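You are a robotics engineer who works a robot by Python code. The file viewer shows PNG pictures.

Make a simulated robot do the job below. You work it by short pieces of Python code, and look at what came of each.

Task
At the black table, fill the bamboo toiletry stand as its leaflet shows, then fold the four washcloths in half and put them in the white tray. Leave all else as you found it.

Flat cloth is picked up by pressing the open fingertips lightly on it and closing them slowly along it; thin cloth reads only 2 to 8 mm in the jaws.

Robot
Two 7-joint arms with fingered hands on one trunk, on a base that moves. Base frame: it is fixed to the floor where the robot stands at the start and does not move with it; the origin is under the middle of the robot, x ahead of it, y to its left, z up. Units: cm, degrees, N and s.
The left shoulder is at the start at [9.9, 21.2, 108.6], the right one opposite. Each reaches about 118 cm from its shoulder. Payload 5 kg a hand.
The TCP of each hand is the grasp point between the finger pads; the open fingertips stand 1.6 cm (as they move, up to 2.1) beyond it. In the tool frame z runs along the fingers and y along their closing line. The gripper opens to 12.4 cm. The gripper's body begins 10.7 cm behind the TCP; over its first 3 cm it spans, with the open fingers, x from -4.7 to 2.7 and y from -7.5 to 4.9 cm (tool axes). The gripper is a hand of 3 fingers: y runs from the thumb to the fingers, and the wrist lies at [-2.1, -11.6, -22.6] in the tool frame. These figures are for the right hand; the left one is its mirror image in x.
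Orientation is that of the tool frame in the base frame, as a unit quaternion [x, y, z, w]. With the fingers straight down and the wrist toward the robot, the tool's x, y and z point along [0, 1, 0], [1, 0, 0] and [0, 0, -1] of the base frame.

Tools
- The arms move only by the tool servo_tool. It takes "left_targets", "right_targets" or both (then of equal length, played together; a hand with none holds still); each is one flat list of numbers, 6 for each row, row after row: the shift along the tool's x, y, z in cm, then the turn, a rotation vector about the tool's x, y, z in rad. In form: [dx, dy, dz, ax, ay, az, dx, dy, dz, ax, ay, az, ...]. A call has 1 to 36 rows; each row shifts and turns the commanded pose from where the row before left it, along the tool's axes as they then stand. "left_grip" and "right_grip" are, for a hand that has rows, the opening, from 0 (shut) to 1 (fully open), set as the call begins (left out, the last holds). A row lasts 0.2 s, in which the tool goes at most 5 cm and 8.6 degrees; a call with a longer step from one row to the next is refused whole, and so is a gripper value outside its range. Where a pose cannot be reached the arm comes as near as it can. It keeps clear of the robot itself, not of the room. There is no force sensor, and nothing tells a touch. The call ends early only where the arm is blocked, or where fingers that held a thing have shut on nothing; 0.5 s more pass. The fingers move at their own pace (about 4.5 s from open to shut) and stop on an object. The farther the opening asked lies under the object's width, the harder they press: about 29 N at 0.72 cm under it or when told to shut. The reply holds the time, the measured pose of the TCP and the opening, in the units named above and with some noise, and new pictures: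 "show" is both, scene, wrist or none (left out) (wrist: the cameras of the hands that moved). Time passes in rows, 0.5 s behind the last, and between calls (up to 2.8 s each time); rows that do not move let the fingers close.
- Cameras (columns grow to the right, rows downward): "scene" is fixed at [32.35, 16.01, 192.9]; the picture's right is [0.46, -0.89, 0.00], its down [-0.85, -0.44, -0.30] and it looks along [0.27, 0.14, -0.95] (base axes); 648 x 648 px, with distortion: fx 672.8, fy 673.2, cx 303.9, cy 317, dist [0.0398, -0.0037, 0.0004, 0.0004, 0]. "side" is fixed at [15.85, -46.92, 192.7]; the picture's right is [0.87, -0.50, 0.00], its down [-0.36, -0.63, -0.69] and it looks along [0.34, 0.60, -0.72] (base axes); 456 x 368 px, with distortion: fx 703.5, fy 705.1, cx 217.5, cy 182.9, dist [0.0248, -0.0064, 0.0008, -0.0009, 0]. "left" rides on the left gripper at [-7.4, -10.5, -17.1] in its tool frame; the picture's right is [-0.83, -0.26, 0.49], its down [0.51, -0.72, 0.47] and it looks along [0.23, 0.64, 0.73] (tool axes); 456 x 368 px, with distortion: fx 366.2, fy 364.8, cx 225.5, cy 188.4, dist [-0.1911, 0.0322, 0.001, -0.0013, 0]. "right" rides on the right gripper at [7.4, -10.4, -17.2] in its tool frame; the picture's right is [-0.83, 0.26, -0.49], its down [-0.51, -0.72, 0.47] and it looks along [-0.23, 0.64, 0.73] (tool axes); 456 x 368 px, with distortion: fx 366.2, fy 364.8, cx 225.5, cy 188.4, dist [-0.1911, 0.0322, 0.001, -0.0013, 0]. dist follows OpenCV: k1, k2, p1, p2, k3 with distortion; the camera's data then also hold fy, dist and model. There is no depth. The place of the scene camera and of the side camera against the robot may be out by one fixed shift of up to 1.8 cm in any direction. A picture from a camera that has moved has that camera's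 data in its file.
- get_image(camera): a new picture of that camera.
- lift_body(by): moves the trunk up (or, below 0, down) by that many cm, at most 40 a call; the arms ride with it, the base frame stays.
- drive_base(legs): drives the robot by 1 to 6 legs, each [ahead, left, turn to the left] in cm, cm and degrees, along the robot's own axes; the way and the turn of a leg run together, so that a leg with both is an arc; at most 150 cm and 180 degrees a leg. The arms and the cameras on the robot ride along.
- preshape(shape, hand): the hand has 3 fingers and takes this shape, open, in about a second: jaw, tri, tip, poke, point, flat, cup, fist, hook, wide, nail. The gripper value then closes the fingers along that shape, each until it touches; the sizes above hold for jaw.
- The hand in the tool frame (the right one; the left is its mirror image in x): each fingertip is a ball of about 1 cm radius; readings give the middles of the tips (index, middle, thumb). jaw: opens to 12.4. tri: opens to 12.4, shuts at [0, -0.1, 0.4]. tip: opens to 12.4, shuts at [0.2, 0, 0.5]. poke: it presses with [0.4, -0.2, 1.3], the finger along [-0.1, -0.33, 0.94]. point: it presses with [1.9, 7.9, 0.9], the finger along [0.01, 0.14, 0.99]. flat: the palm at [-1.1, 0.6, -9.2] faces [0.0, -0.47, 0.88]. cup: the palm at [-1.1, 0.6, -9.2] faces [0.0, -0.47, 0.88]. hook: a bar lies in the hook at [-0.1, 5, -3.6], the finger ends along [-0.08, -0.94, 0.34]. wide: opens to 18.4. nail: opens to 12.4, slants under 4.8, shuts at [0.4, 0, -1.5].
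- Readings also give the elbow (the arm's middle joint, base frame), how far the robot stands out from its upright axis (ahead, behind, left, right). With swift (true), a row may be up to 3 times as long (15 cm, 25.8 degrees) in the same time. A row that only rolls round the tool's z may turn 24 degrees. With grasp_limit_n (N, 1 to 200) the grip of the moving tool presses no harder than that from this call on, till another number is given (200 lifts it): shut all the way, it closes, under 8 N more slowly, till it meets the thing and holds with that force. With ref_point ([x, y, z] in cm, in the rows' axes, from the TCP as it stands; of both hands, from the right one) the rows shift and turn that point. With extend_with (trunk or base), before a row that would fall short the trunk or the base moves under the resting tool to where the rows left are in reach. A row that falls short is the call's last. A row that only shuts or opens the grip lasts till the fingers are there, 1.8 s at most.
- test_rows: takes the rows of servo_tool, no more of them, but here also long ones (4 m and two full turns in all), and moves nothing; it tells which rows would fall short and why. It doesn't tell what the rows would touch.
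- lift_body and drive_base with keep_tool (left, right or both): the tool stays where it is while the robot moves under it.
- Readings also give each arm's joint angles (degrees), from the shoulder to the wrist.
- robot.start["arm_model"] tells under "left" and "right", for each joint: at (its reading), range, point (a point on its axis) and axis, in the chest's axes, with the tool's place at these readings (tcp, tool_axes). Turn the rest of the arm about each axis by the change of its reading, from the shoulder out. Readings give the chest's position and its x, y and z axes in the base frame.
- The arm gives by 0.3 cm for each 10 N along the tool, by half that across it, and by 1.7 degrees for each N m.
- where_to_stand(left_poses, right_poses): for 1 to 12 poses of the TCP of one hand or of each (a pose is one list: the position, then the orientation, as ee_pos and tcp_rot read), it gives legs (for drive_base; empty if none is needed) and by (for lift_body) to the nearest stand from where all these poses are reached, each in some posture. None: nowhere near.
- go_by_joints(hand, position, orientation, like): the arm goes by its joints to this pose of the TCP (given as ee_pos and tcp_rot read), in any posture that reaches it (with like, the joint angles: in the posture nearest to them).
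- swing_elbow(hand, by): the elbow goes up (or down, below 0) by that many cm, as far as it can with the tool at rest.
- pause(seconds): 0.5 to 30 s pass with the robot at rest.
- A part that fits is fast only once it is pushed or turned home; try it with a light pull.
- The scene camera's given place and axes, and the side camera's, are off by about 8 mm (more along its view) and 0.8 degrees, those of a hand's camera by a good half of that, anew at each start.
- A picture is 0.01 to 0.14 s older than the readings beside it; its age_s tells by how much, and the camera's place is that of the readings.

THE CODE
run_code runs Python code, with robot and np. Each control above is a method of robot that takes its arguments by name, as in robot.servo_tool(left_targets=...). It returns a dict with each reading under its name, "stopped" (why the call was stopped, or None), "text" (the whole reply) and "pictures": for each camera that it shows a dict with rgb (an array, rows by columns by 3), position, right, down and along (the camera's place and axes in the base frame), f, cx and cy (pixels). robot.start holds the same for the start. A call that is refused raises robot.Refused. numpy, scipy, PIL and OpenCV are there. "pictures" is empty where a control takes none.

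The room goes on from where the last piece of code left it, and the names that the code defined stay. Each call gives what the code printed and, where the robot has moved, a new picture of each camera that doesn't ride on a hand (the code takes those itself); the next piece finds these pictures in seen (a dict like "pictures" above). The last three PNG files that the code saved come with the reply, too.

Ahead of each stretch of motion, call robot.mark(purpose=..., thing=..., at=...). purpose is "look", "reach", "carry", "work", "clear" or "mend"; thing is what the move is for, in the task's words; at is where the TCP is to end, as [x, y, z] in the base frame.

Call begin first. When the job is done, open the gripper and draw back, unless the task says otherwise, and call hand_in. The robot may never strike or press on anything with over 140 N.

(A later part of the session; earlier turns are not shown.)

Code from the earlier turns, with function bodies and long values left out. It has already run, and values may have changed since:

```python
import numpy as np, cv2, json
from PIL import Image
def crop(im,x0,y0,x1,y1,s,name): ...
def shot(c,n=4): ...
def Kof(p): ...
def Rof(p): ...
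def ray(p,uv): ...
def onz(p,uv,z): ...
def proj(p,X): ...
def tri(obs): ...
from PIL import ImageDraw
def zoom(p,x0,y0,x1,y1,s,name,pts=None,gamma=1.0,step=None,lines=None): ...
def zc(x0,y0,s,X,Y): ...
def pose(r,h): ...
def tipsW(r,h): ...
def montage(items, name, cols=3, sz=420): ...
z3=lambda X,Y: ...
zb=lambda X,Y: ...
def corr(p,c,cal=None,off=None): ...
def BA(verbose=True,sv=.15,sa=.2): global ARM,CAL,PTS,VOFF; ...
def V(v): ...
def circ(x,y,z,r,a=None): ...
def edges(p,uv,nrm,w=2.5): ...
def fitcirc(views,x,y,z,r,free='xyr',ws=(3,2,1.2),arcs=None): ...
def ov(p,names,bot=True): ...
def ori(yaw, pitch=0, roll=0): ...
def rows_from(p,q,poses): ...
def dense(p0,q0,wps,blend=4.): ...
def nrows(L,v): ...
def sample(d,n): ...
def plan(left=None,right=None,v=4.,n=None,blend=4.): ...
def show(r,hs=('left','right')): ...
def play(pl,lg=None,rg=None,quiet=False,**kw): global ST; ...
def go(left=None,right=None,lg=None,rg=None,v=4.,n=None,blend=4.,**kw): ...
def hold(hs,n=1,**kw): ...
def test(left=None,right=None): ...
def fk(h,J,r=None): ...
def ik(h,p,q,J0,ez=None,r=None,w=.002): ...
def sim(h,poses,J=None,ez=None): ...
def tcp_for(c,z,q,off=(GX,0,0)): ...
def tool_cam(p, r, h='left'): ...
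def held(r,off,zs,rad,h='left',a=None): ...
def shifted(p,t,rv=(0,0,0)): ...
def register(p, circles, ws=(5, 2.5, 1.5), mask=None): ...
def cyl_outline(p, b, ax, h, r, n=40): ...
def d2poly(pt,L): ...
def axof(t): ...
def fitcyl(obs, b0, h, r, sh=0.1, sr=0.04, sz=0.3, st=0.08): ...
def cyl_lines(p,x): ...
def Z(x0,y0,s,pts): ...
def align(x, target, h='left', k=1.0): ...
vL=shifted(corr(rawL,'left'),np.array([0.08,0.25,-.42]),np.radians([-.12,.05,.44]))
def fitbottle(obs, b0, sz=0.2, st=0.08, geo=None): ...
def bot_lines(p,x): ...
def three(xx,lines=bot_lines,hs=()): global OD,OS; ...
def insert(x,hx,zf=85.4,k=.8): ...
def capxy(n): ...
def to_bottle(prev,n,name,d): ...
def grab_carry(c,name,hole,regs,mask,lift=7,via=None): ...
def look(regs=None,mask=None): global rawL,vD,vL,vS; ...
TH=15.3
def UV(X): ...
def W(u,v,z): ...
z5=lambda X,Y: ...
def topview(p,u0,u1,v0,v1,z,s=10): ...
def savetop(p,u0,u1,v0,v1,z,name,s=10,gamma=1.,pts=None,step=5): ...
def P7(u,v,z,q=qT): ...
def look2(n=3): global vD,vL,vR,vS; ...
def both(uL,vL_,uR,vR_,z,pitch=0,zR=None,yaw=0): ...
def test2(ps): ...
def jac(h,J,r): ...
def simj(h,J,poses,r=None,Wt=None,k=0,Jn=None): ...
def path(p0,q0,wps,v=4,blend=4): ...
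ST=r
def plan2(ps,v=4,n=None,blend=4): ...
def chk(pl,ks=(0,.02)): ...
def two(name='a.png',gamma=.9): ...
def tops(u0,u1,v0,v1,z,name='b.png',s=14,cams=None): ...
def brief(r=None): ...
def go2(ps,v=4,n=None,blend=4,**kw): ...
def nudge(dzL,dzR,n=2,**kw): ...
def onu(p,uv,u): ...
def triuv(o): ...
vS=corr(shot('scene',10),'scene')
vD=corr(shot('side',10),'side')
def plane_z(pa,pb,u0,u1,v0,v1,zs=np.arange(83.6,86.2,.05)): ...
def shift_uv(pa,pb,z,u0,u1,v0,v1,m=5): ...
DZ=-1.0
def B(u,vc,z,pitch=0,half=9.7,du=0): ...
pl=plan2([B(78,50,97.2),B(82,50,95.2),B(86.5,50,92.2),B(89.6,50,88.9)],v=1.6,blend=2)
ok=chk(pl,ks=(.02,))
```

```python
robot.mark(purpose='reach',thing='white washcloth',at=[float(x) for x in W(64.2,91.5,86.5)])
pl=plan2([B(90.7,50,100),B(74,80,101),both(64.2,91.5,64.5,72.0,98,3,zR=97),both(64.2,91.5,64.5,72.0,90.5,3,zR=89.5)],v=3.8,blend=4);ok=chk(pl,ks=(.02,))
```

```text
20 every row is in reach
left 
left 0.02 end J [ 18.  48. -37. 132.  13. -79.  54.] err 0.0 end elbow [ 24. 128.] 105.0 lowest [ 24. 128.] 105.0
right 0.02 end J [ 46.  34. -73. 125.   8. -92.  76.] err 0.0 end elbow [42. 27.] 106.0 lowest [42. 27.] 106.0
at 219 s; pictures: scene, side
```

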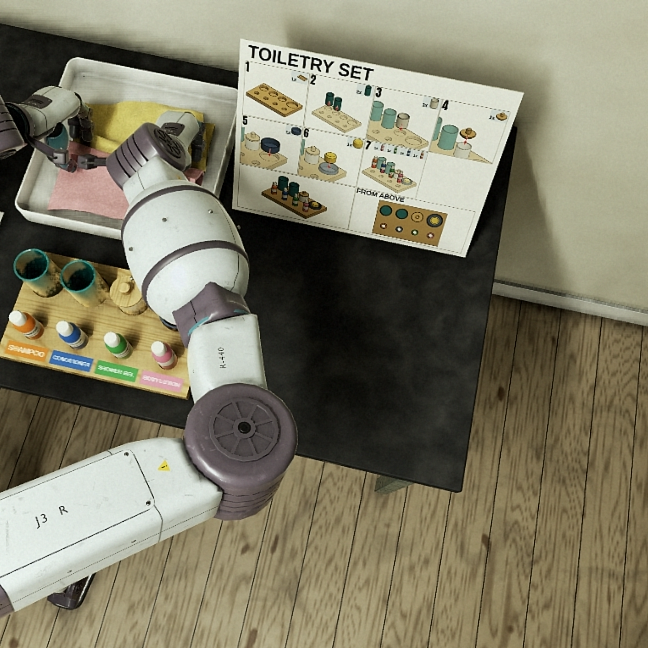

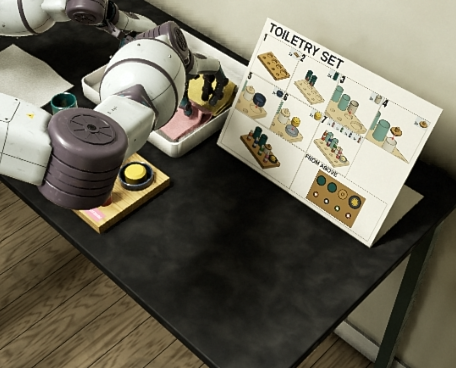

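```python
r=play(pl,quiet=True,lg=6.0,rg=6.0);brief(r)
look2(3);hov=(vL,vR,ST)
ims=[]
savetop(vL,50,85,62,102,85.1,'_a.png',s=16,pts=UV(np.r_[tipsW(ST,'left'),tipsW(ST,'right')]));savetop(vR,50,85,62,102,84.1,'_b.png',s=16,pts=UV(np.r_[tipsW(ST,'left'),tipsW(ST,'right')]))
def cat(a,b,name):
    A,B_=Image.open(a),Image.open(b);M=Image.new('RGB',(A.width+B_.width,A.height));M.paste(A,(0,0));M.paste(B_,(A.width,0));M.save(name)
    import os;os.remove(a);os.remove(b)
cat('_a.png','_b.png','a.png')
tops(74,112,30,70,85.8,'b.png',s=18,cams=(vS,vD))
```

```text
left uvz [64.   91.54] 90.86 errz 0.36 rot [ 0.  -0.  -0.2] w 5.84 tips [[-0.9, 3.94, 0.56], [1.55, 3.99, 0.58], [-0.02, -4.05, 0.2]] elbow [ 27. 131.] 109.89 J [ 26.  54. -47. 132.  15. -77.  62.]
right uvz [64.52 71.93] 89.77 errz 0.27 rot [-0.1 -0.4 -0.2] w 5.92 tips [[0.88, 4.03, 0.53], [-1.57, 4.02, 0.4], [0.01, -4.13, 0.38]] elbow [47. 26.] 112.89 J [ 60.  36. -88. 126.  13. -90.  88.]
at 224 s; pictures: scene, side, a.png, b.png
```

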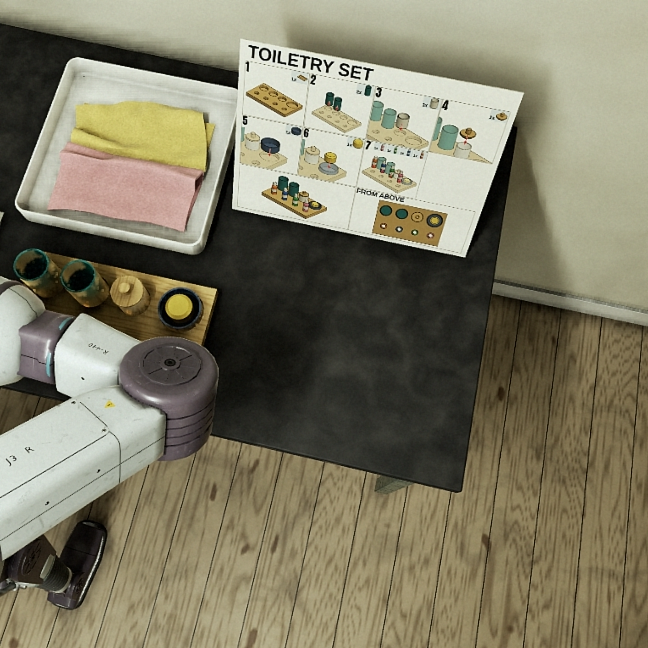

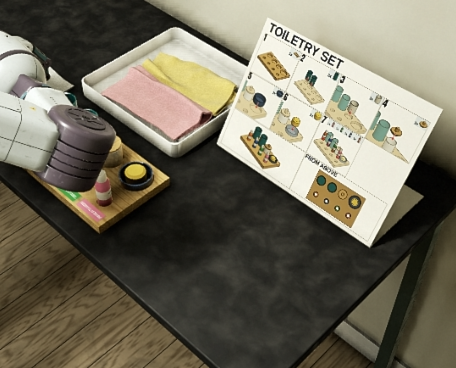

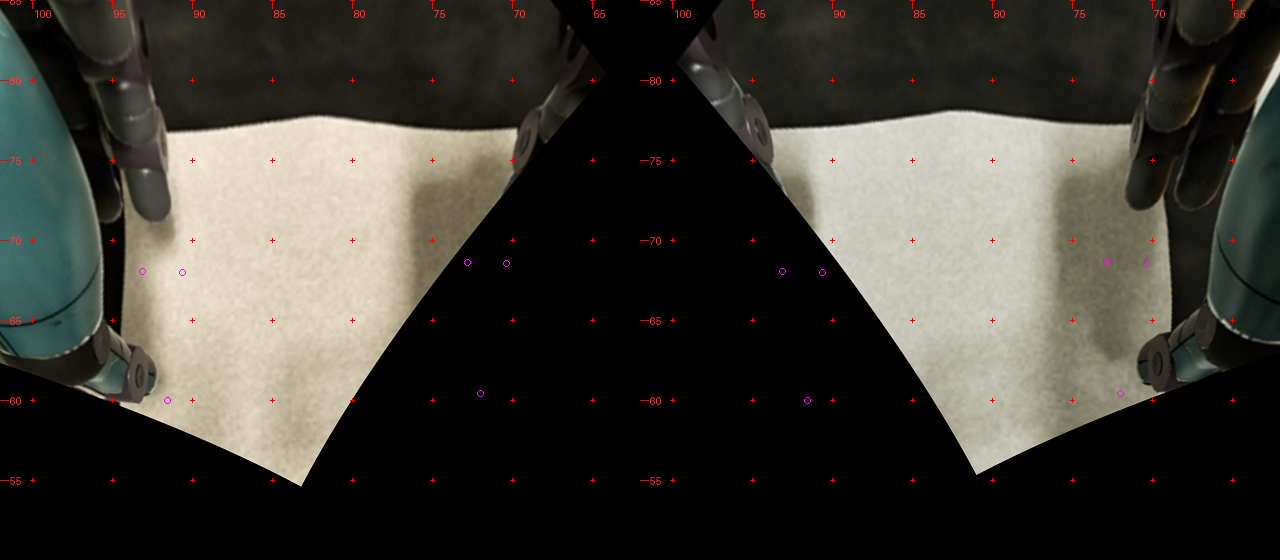

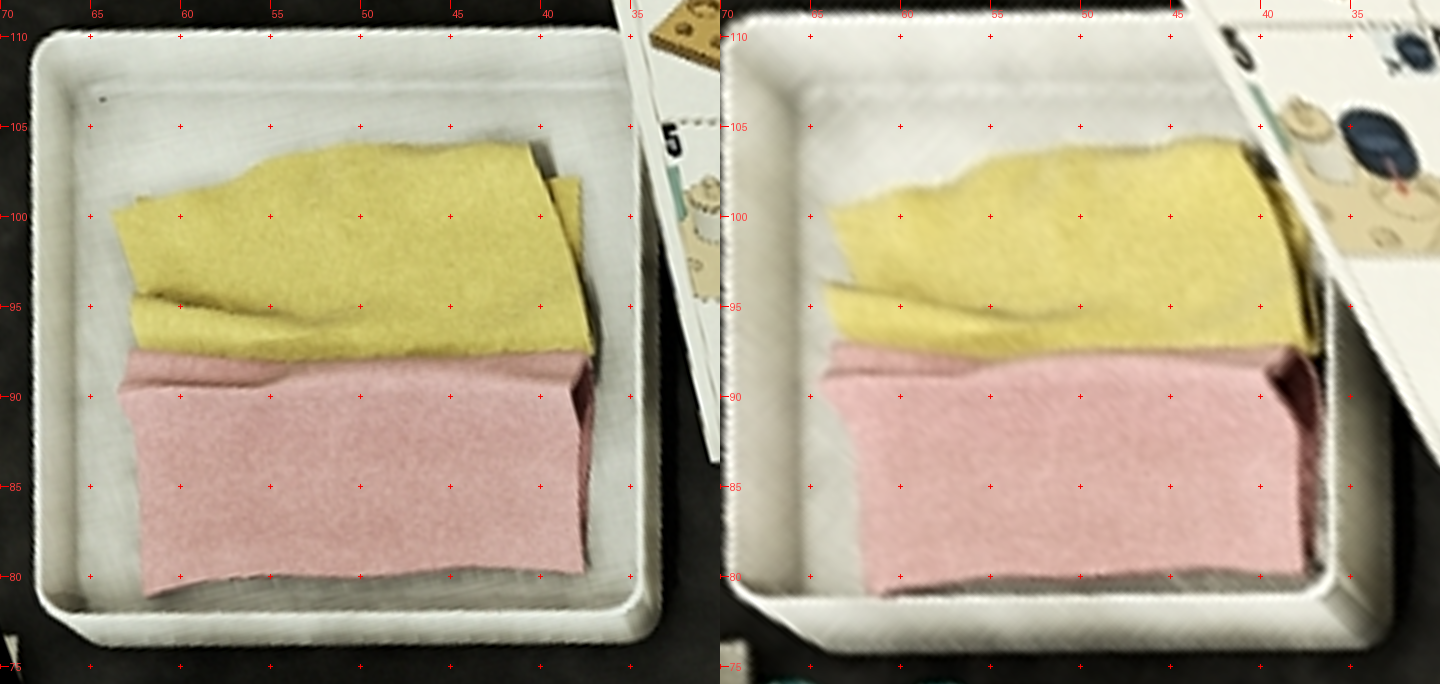

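```python
vS=corr(shot('scene',12),'scene');vD=corr(shot('side',12),'side')
zoom(vD,195,70,245,125,18,'a.png',gamma=.75,step=5);zoom(vS,175,100,225,185,12,'b.png',gamma=.75,step=5)
for a,b in[((202.5,112.5),(234.7,85.2)),((204,171.5),(212.5,114.8)),((75,103.5),(160.3,51.8))]: triuv([(vS,a),(vD,b)])
```

```text
[103.3  40.5] 86.5 [array([-0.6,  0.8]), array([ 0.7, -0.3])]
[92.2 37.1] 86.0 [array([-0.1,  0.1]), array([ 0.1, -0. ])]
[100.6  64.1] 85.6 [array([-0.2,  0.2]), array([ 0.2, -0.1])]
at 224 s; pictures: a.png, b.png
```

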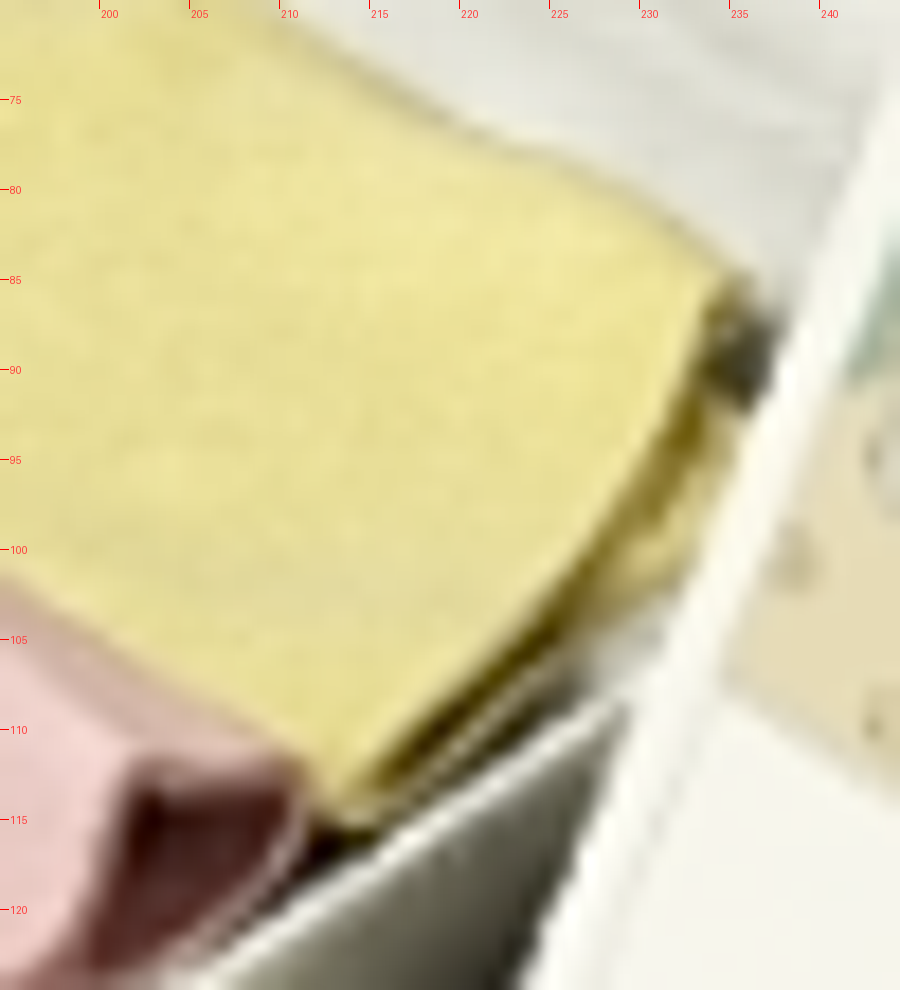

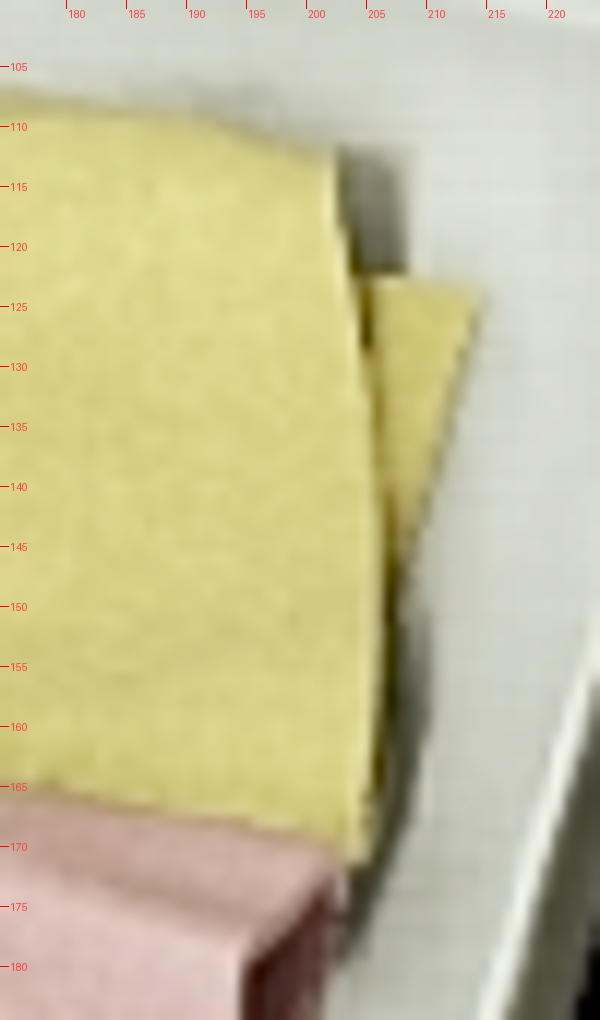

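```python
robot.mark(purpose='mend',thing='yellow washcloth (refold it evenly)',at=[float(x) for x in W(95,59.7,88)])
pl=plan2([both(64.2,91.5,64.5,72.0,100,0,zR=99),B(80,66,101),B(95.3,50,98),B(95.3,50,96)],v=3.8,blend=4);ok=chk(pl,ks=())
if ok:
    r=play(pl,quiet=True,lg=4.4,rg=4.4);brief(r)
    look2(5);hovA=(vL,vR,ST)
    go2([B(95.3,50,91.8)],v=2)
    look2(5);hovB=(vL,vR,ST);two()
```

```text
18 every row is in reach
left 
left uvz [95.04 59.57] 96.45 errz 0.45 rot [ 0.2  0.  -0. ] w 4.48 tips [[-0.79, 3.2, 0.45], [1.49, 3.14, 0.48], [-0.01, -3.26, 0.31]] elbow [55. 95.] 111.4 J [ 62.   5. -57.  74.  18. -80.  52.]
right uvz [95.27 40.18] 95.63 errz 0.63 rot [-0.  -0.4 -0.2] w 4.38 tips [[0.82, 3.12, 0.5], [-1.56, 3.14, 0.42], [0.0, -3.32, 0.42]] elbow [45. 17.] 124.01 J [ 72.  50. -75.  86.  49. -54.  44.]
left uvz [94.96 59.58] 92.17 errz 0.37 rot [ 0.  0. -0.] w 4.48 tips [[-0.79, 3.2, 0.45], [1.49, 3.14, 0.48], [-0.01, -3.26, 0.31]] elbow [54. 95.] 109.8 J [ 60.   5. -58.  72.  16. -76.  53.]
right uvz [95.3  40.17] 91.37 errz 0.57 rot [-0.1 -0.5 -0.3] w 4.38 tips [[0.82, 3.12, 0.5], [-1.56, 3.14, 0.42], [0.0, -3.32, 0.42]] elbow [45. 17.] 122.1 J [ 69.  49. -75.  83.  47. -51.  44.]
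at 229 s; pictures: scene, side, a.png
```

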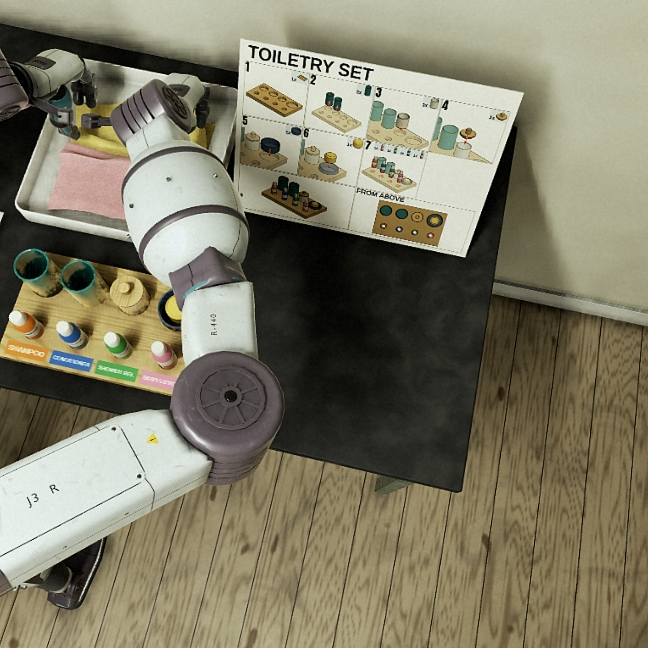

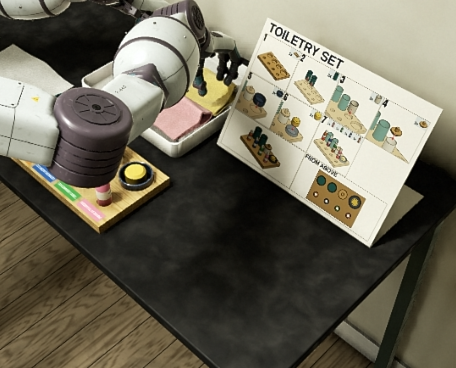

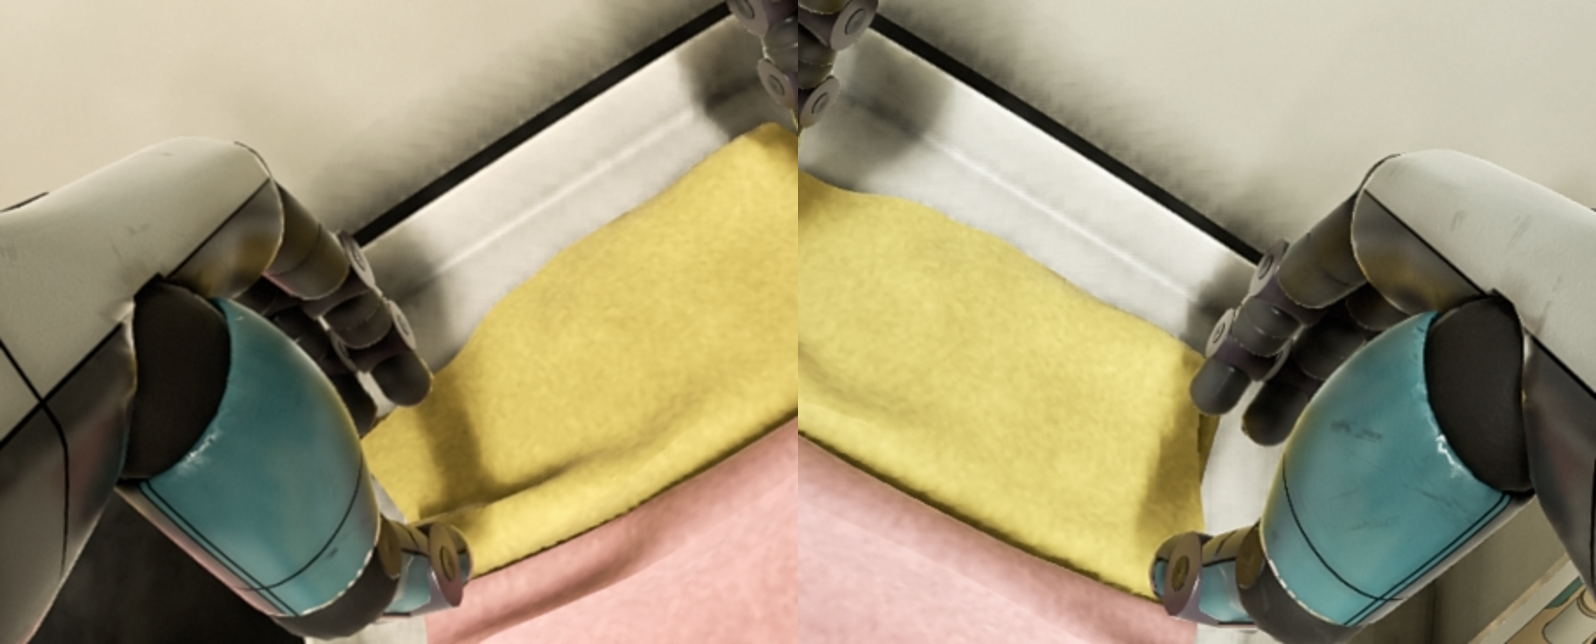

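```python
def heightmap(pa,pb,u0,u1,v0,v1,zs,s=15,win=(21,7)):
    hp=lambda x: cv2.GaussianBlur(x,(0,0),.8)-cv2.GaussianBlur(x,(0,0),5)
    cs=[]
    for z in zs:
        a=hp(topview(pa,u0,u1,v0,v1,z,s).astype(np.float32).mean(2));b=hp(topview(pb,u0,u1,v0,v1,z,s).astype(np.float32).mean(2))
        f=lambda x: cv2.blur(x,win)
        cs.append(f(a*b)/np.sqrt(f(a*a)*f(b*b)+1e-6))
    return np.array(cs)
zs=np.arange(83.5,90.01,.1)
def profile(pa,pb,vlist,name,u0=86,u1=108):
    rows=[]
    for v in vlist:
        cs=heightmap(pa,pb,u0,u1,v-1,v+1,zs,win=(25,7));c=cs[:,:,15]
        im=(np.clip((c[::-1,::-1]-.4)/.6,0,1)**2*255).astype(np.uint8);im=Image.fromarray(im).resize((int((u1-u0)*40),int(len(zs)*4)),Image.BILINEAR).convert('RGB');d=ImageDraw.Draw(im)
        for u in range(u0,u1,2): d.text(((u-u0)*40+2,0),str(u),fill=(255,60,60));d.line([(u-u0)*40,0,(u-u0)*40,im.height],fill=(90,0,0))
        for z in range(84,91): d.text((0,(zs[-1]-z)*40-4),str(z),fill=(60,255,60));d.line([0,(zs[-1]-z)*40+2,im.width,(zs[-1]-z)*40+2],fill=(0,70,0))
        d.text((im.width-50,14),'v=%s'%v,fill=(255,255,0));rows.append(im)
    M=Image.new('RGB',(rows[0].width,sum(r.height+6 for r in rows)),(0,0,120))
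    for i,r_ in enumerate(rows): M.paste(r_,(0,i*(r_.height+6)))
    M.save(name)
profile(hovA[0],hovB[0],[58,55,51],'a.png');profile(hovA[1],hovB[1],[42,45,49],'b.png')
savetop(hovB[0],86,108,46,68,87,'_a.png',s=30,step=2,pts=UV(tipsW(ST,'left')));savetop(hovB[1],86,108,32,54,85.5,'_b.png',s=30,step=2,pts=UV(tipsW(ST,'right')));cat('_a.png','_b.png','c.png')
```

```text
at 229 s; pictures: a.png, b.png, c.png
```

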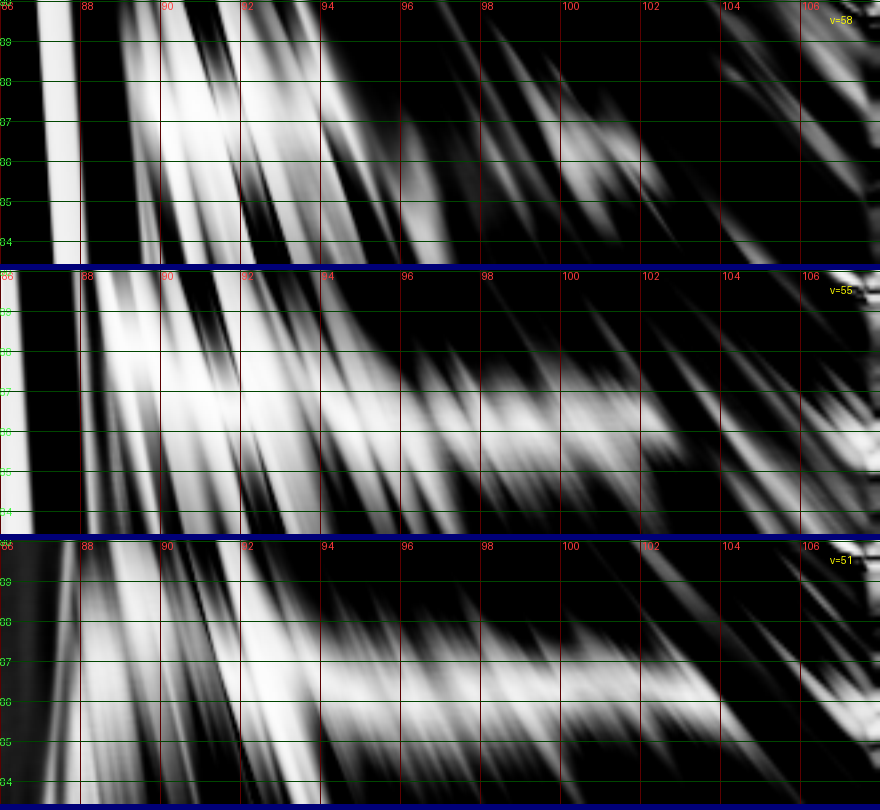

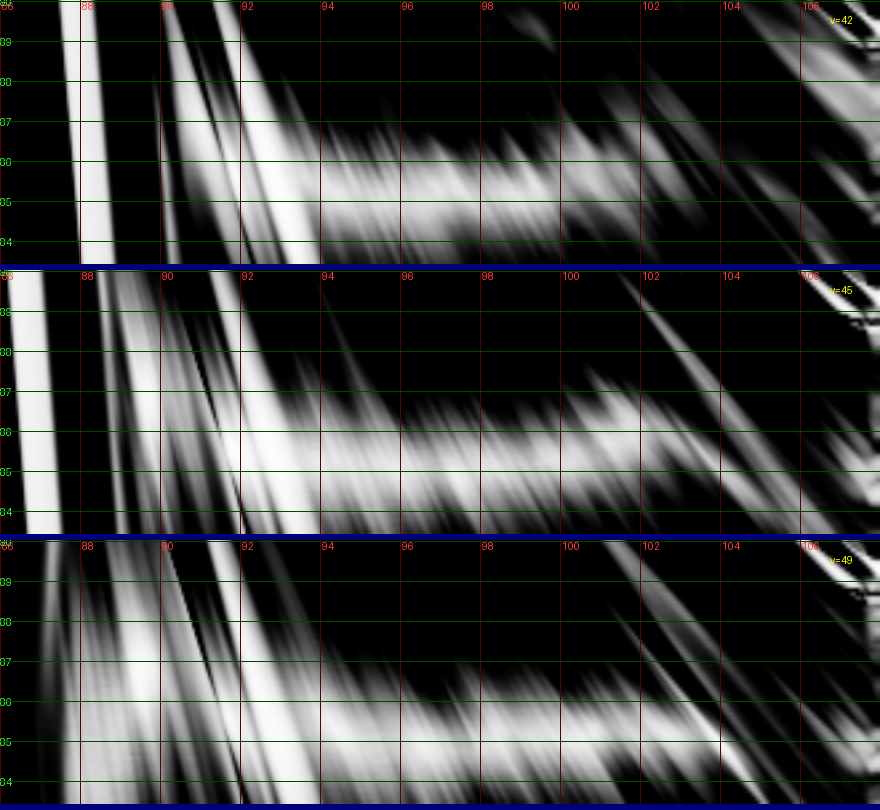

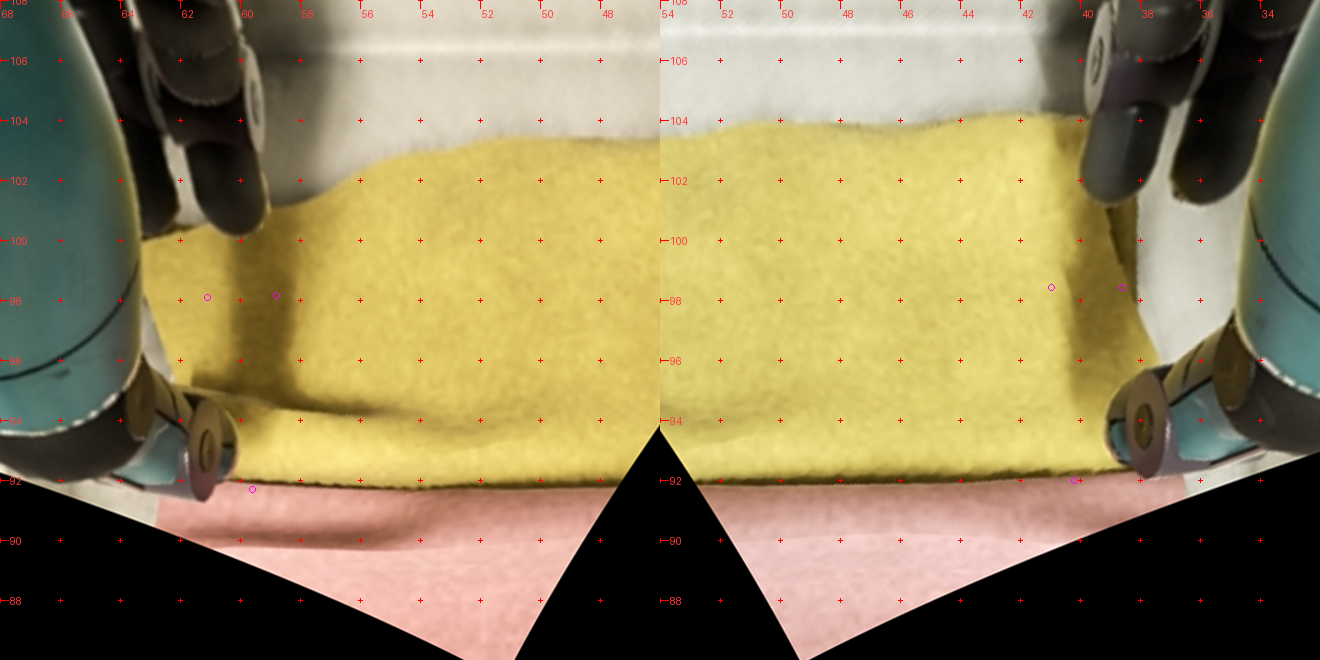

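```python
brief()
```

```text
left uvz [94.96 59.58] 92.17 errz 0.37 rot [ 0.  0. -0.] w 4.48 tips [[-0.79, 3.2, 0.45], [1.49, 3.14, 0.48], [-0.01, -3.26, 0.31]] elbow [54. 95.] 109.8 J [ 60.   5. -58.  72.  16. -76.  53.]
right uvz [95.3  40.17] 91.37 errz 0.57 rot [-0.1 -0.5 -0.3] w 4.38 tips [[0.82, 3.12, 0.5], [-1.56, 3.14, 0.42], [0.0, -3.32, 0.42]] elbow [45. 17.] 122.1 J [ 69.  49. -75.  83.  47. -51.  44.]
at 229 s; pictures: none, as the robot has not moved
```

```python
look2(3)
zoom(vD,130,60,400,300,3.5,'a.png')
a=Image.fromarray(vL['rgb']).resize((912,736),Image.BICUBIC);b=Image.fromarray(vR['rgb']).resize((912,736),Image.BICUBIC)
M=Image.new('RGB',(1824,736));M.paste(a,(0,0));M.paste(b,(912,0));M.save('b.png')
tops(74,110,31,69,86,'c.png',s=18,cams=(vS,vD))
```

```text
at 229 s; pictures: a.png, b.png, c.png
```

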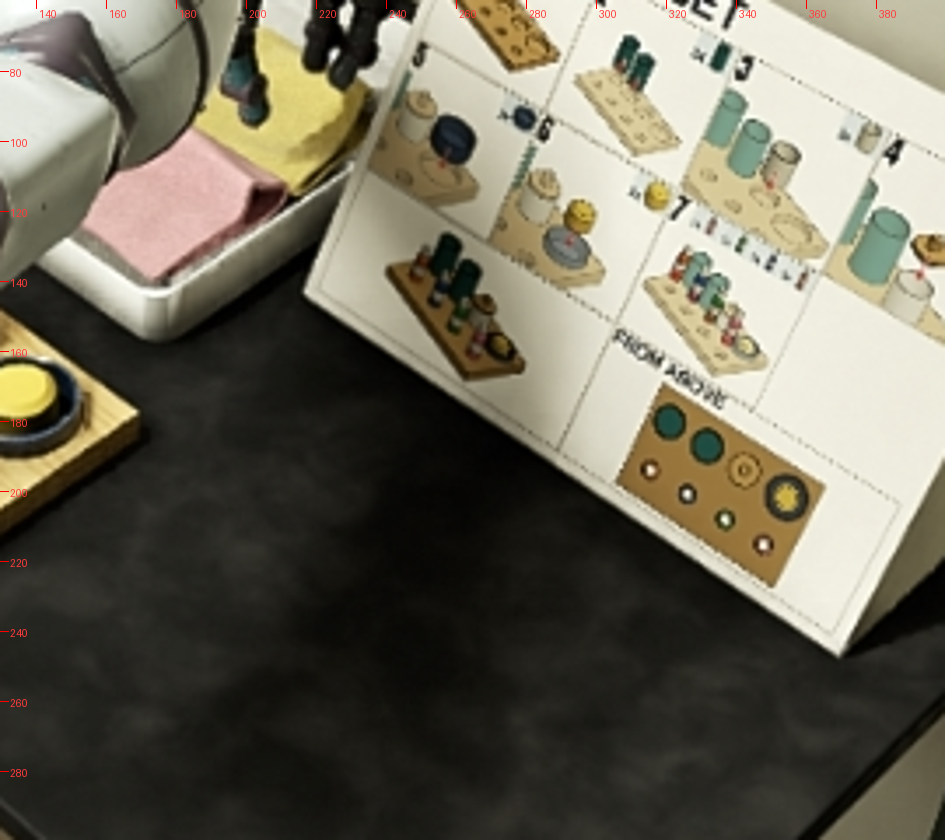

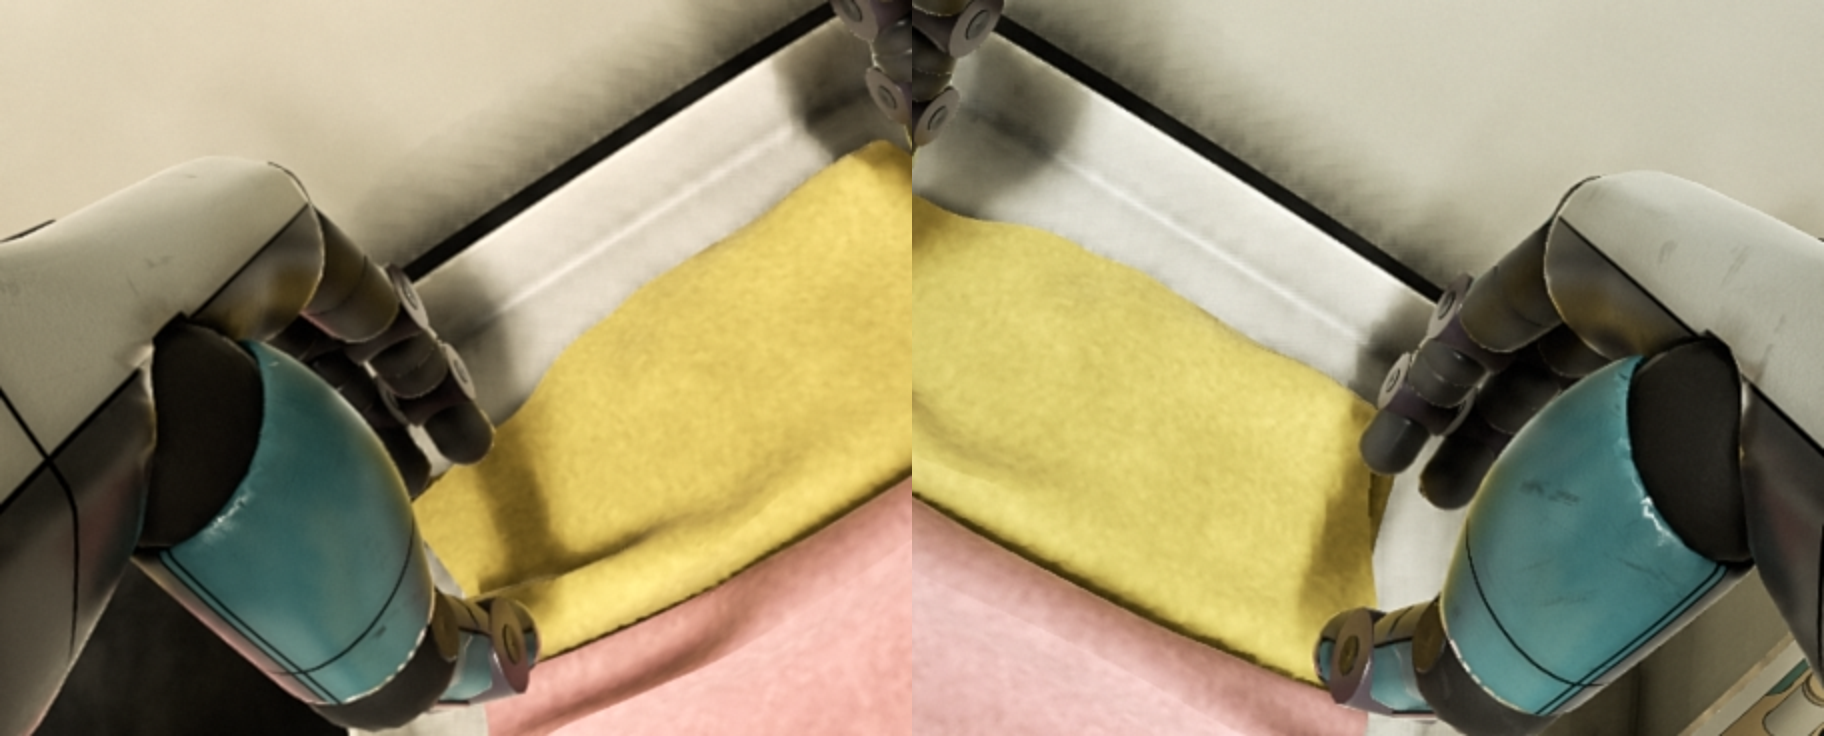

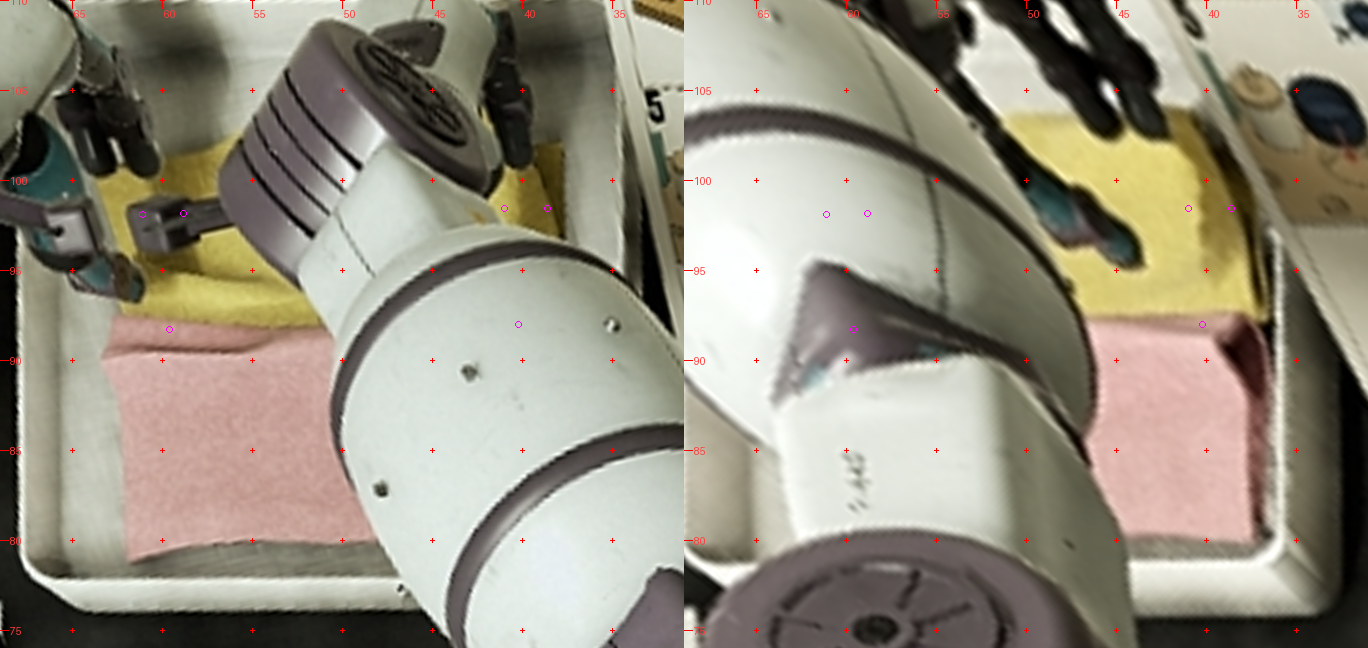

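```python
savetop(vL,84,108,36,68,86.1,'a.png',s=28,pts=UV(tipsW(ST,'left')),step=2)
savetop(vR,84,108,32,64,85.1,'b.png',s=28,pts=UV(tipsW(ST,'right')),step=2)
vD5=corr(shot('side',8),'side')
zoom(vD5,170,55,250,135,11,'c.png')
```

```text
at 229 s; pictures: a.png, b.png, c.png
```

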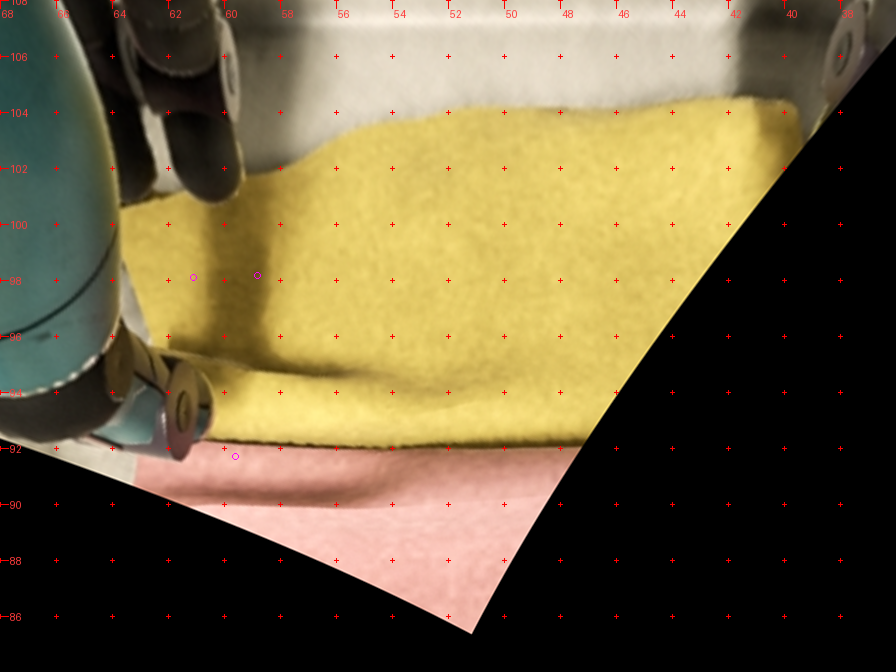

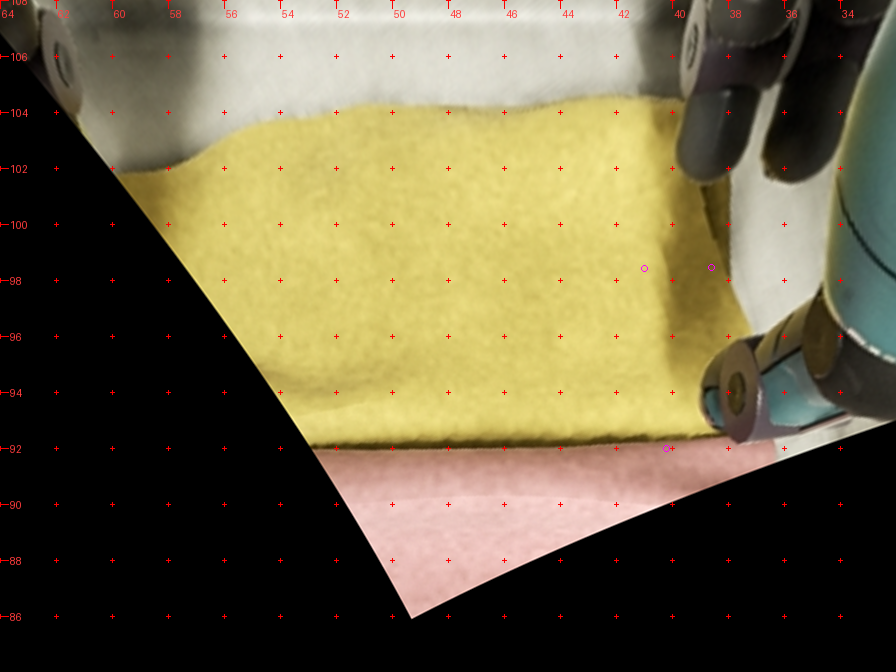

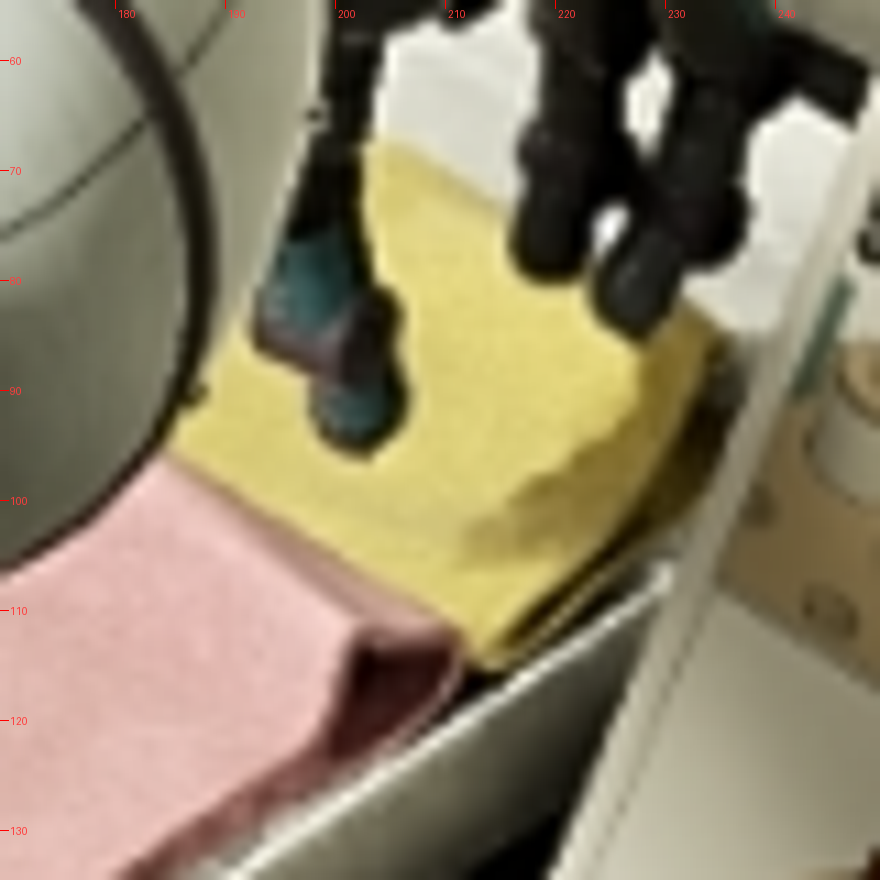

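```python
robot.mark(purpose='mend',thing='yellow washcloth',at=list(W(94.4,50,86.8).round(1)))
hovA=(vL,vR)
oL=ori(TH,0);oR=ori(TH,3)
pl=plan(left=[(W(94.65,59.8,89.8),oL),(W(94.55,59.8,88.3),oL),(W(94.45,59.8,87.15),oL)],
        right=[(W(96.3,40.75,88.4),oR),(W(96.3,40.75,86.6),oR),(W(94.75,40.75,86.4),oR),(W(94.7,40.75,85.85),oR)],n=9,blend=0.8)
print(chk(pl,ks=(.02,)))
for k in range(9): print(UV(pl['left'][k][0]).round(1),pl['left'][k][0][2].round(1),UV(pl['right'][k][0]).round(1),pl['right'][k][0][2].round(1))
```

```text
9 every row is in reach
left 
left 0.02 end J [ 54.   3. -54.  69.  10. -73.  50.] err 0.0 end elbow [52. 93.] 106.0 lowest [52. 93.] 106.0
right 0.02 end J [ 59.  47. -66.  82.  38. -48.  44.] err 0.0 end elbow [43. 19.] 117.0 lowest [43. 19.] 117.0
True
[95.3 59.7] 91.7 [95.4 40.3] 90.6
[95.1 59.7] 91.3 [95.6 40.4] 90.1
[94.9 59.8] 90.6 [96.  40.6] 89.2
[94.7 59.8] 89.9 [96.2 40.7] 88.2
[94.6 59.8] 89.2 [96.3 40.8] 87.3
[94.6 59.8] 88.4 [95.9 40.8] 86.6
[94.5 59.8] 87.7 [95.  40.7] 86.4
[94.5 59.8] 87.3 [94.7 40.8] 86.0
[94.4 59.8] 87.2 [94.7 40.8] 85.8
at 229 s; pictures: scene, side
```

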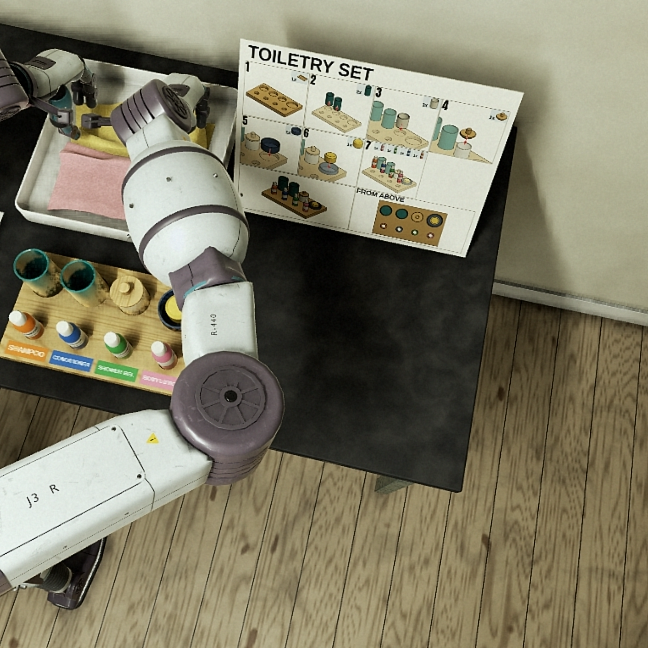

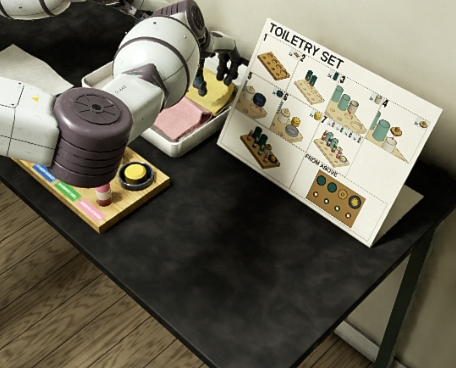

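```python
r=play(pl,lg=2.3,rg=4.3,quiet=True);brief()
look2(3)
def twoimg(name='a.png',s=2):
    a=Image.fromarray(vL['rgb']).resize((456*s,368*s),Image.BICUBIC);b=Image.fromarray(vR['rgb']).resize((456*s,368*s),Image.BICUBIC)
    M=Image.new('RGB',(912*s,368*s));M.paste(a,(0,0));M.paste(b,(456*s,0));M.save(name)
twoimg()
zoom(vD,160,55,250,145,10,'c.png')
for h in('left','right'):
    T=tipsW(ST,h);print(h,np.c_[UV(T),T[:,2]].round(2))
```

```text
left uvz [94.17 59.7 ] 87.59 errz 0.44 rot [ 0.  0. -0.] w 2.27 tips [[-0.84, 2.13, 0.55], [1.57, 2.09, 0.5], [-0.04, -2.2, 0.47]] elbow [53. 95.] 108.22 J [ 58.   5. -59.  70.  14. -73.  54.]
right uvz [94.72 40.57] 86.47 errz 0.62 rot [-0.1 -0.2 -0.2] w 4.41 tips [[0.76, 3.22, 0.54], [-1.56, 3.14, 0.42], [-0.02, -3.19, 0.42]] elbow [45. 18.] 119.9 J [ 65.  48. -76.  82.  40. -46.  49.]
left [[96.3  58.86 87.04]
 [96.26 61.27 87.09]
 [91.97 59.66 87.12]]
right [[97.97 41.32 86.11]
 [97.88 39.   86.23]
 [91.56 40.56 85.87]]
at 231 s; pictures: scene, side, a.png, c.png
```

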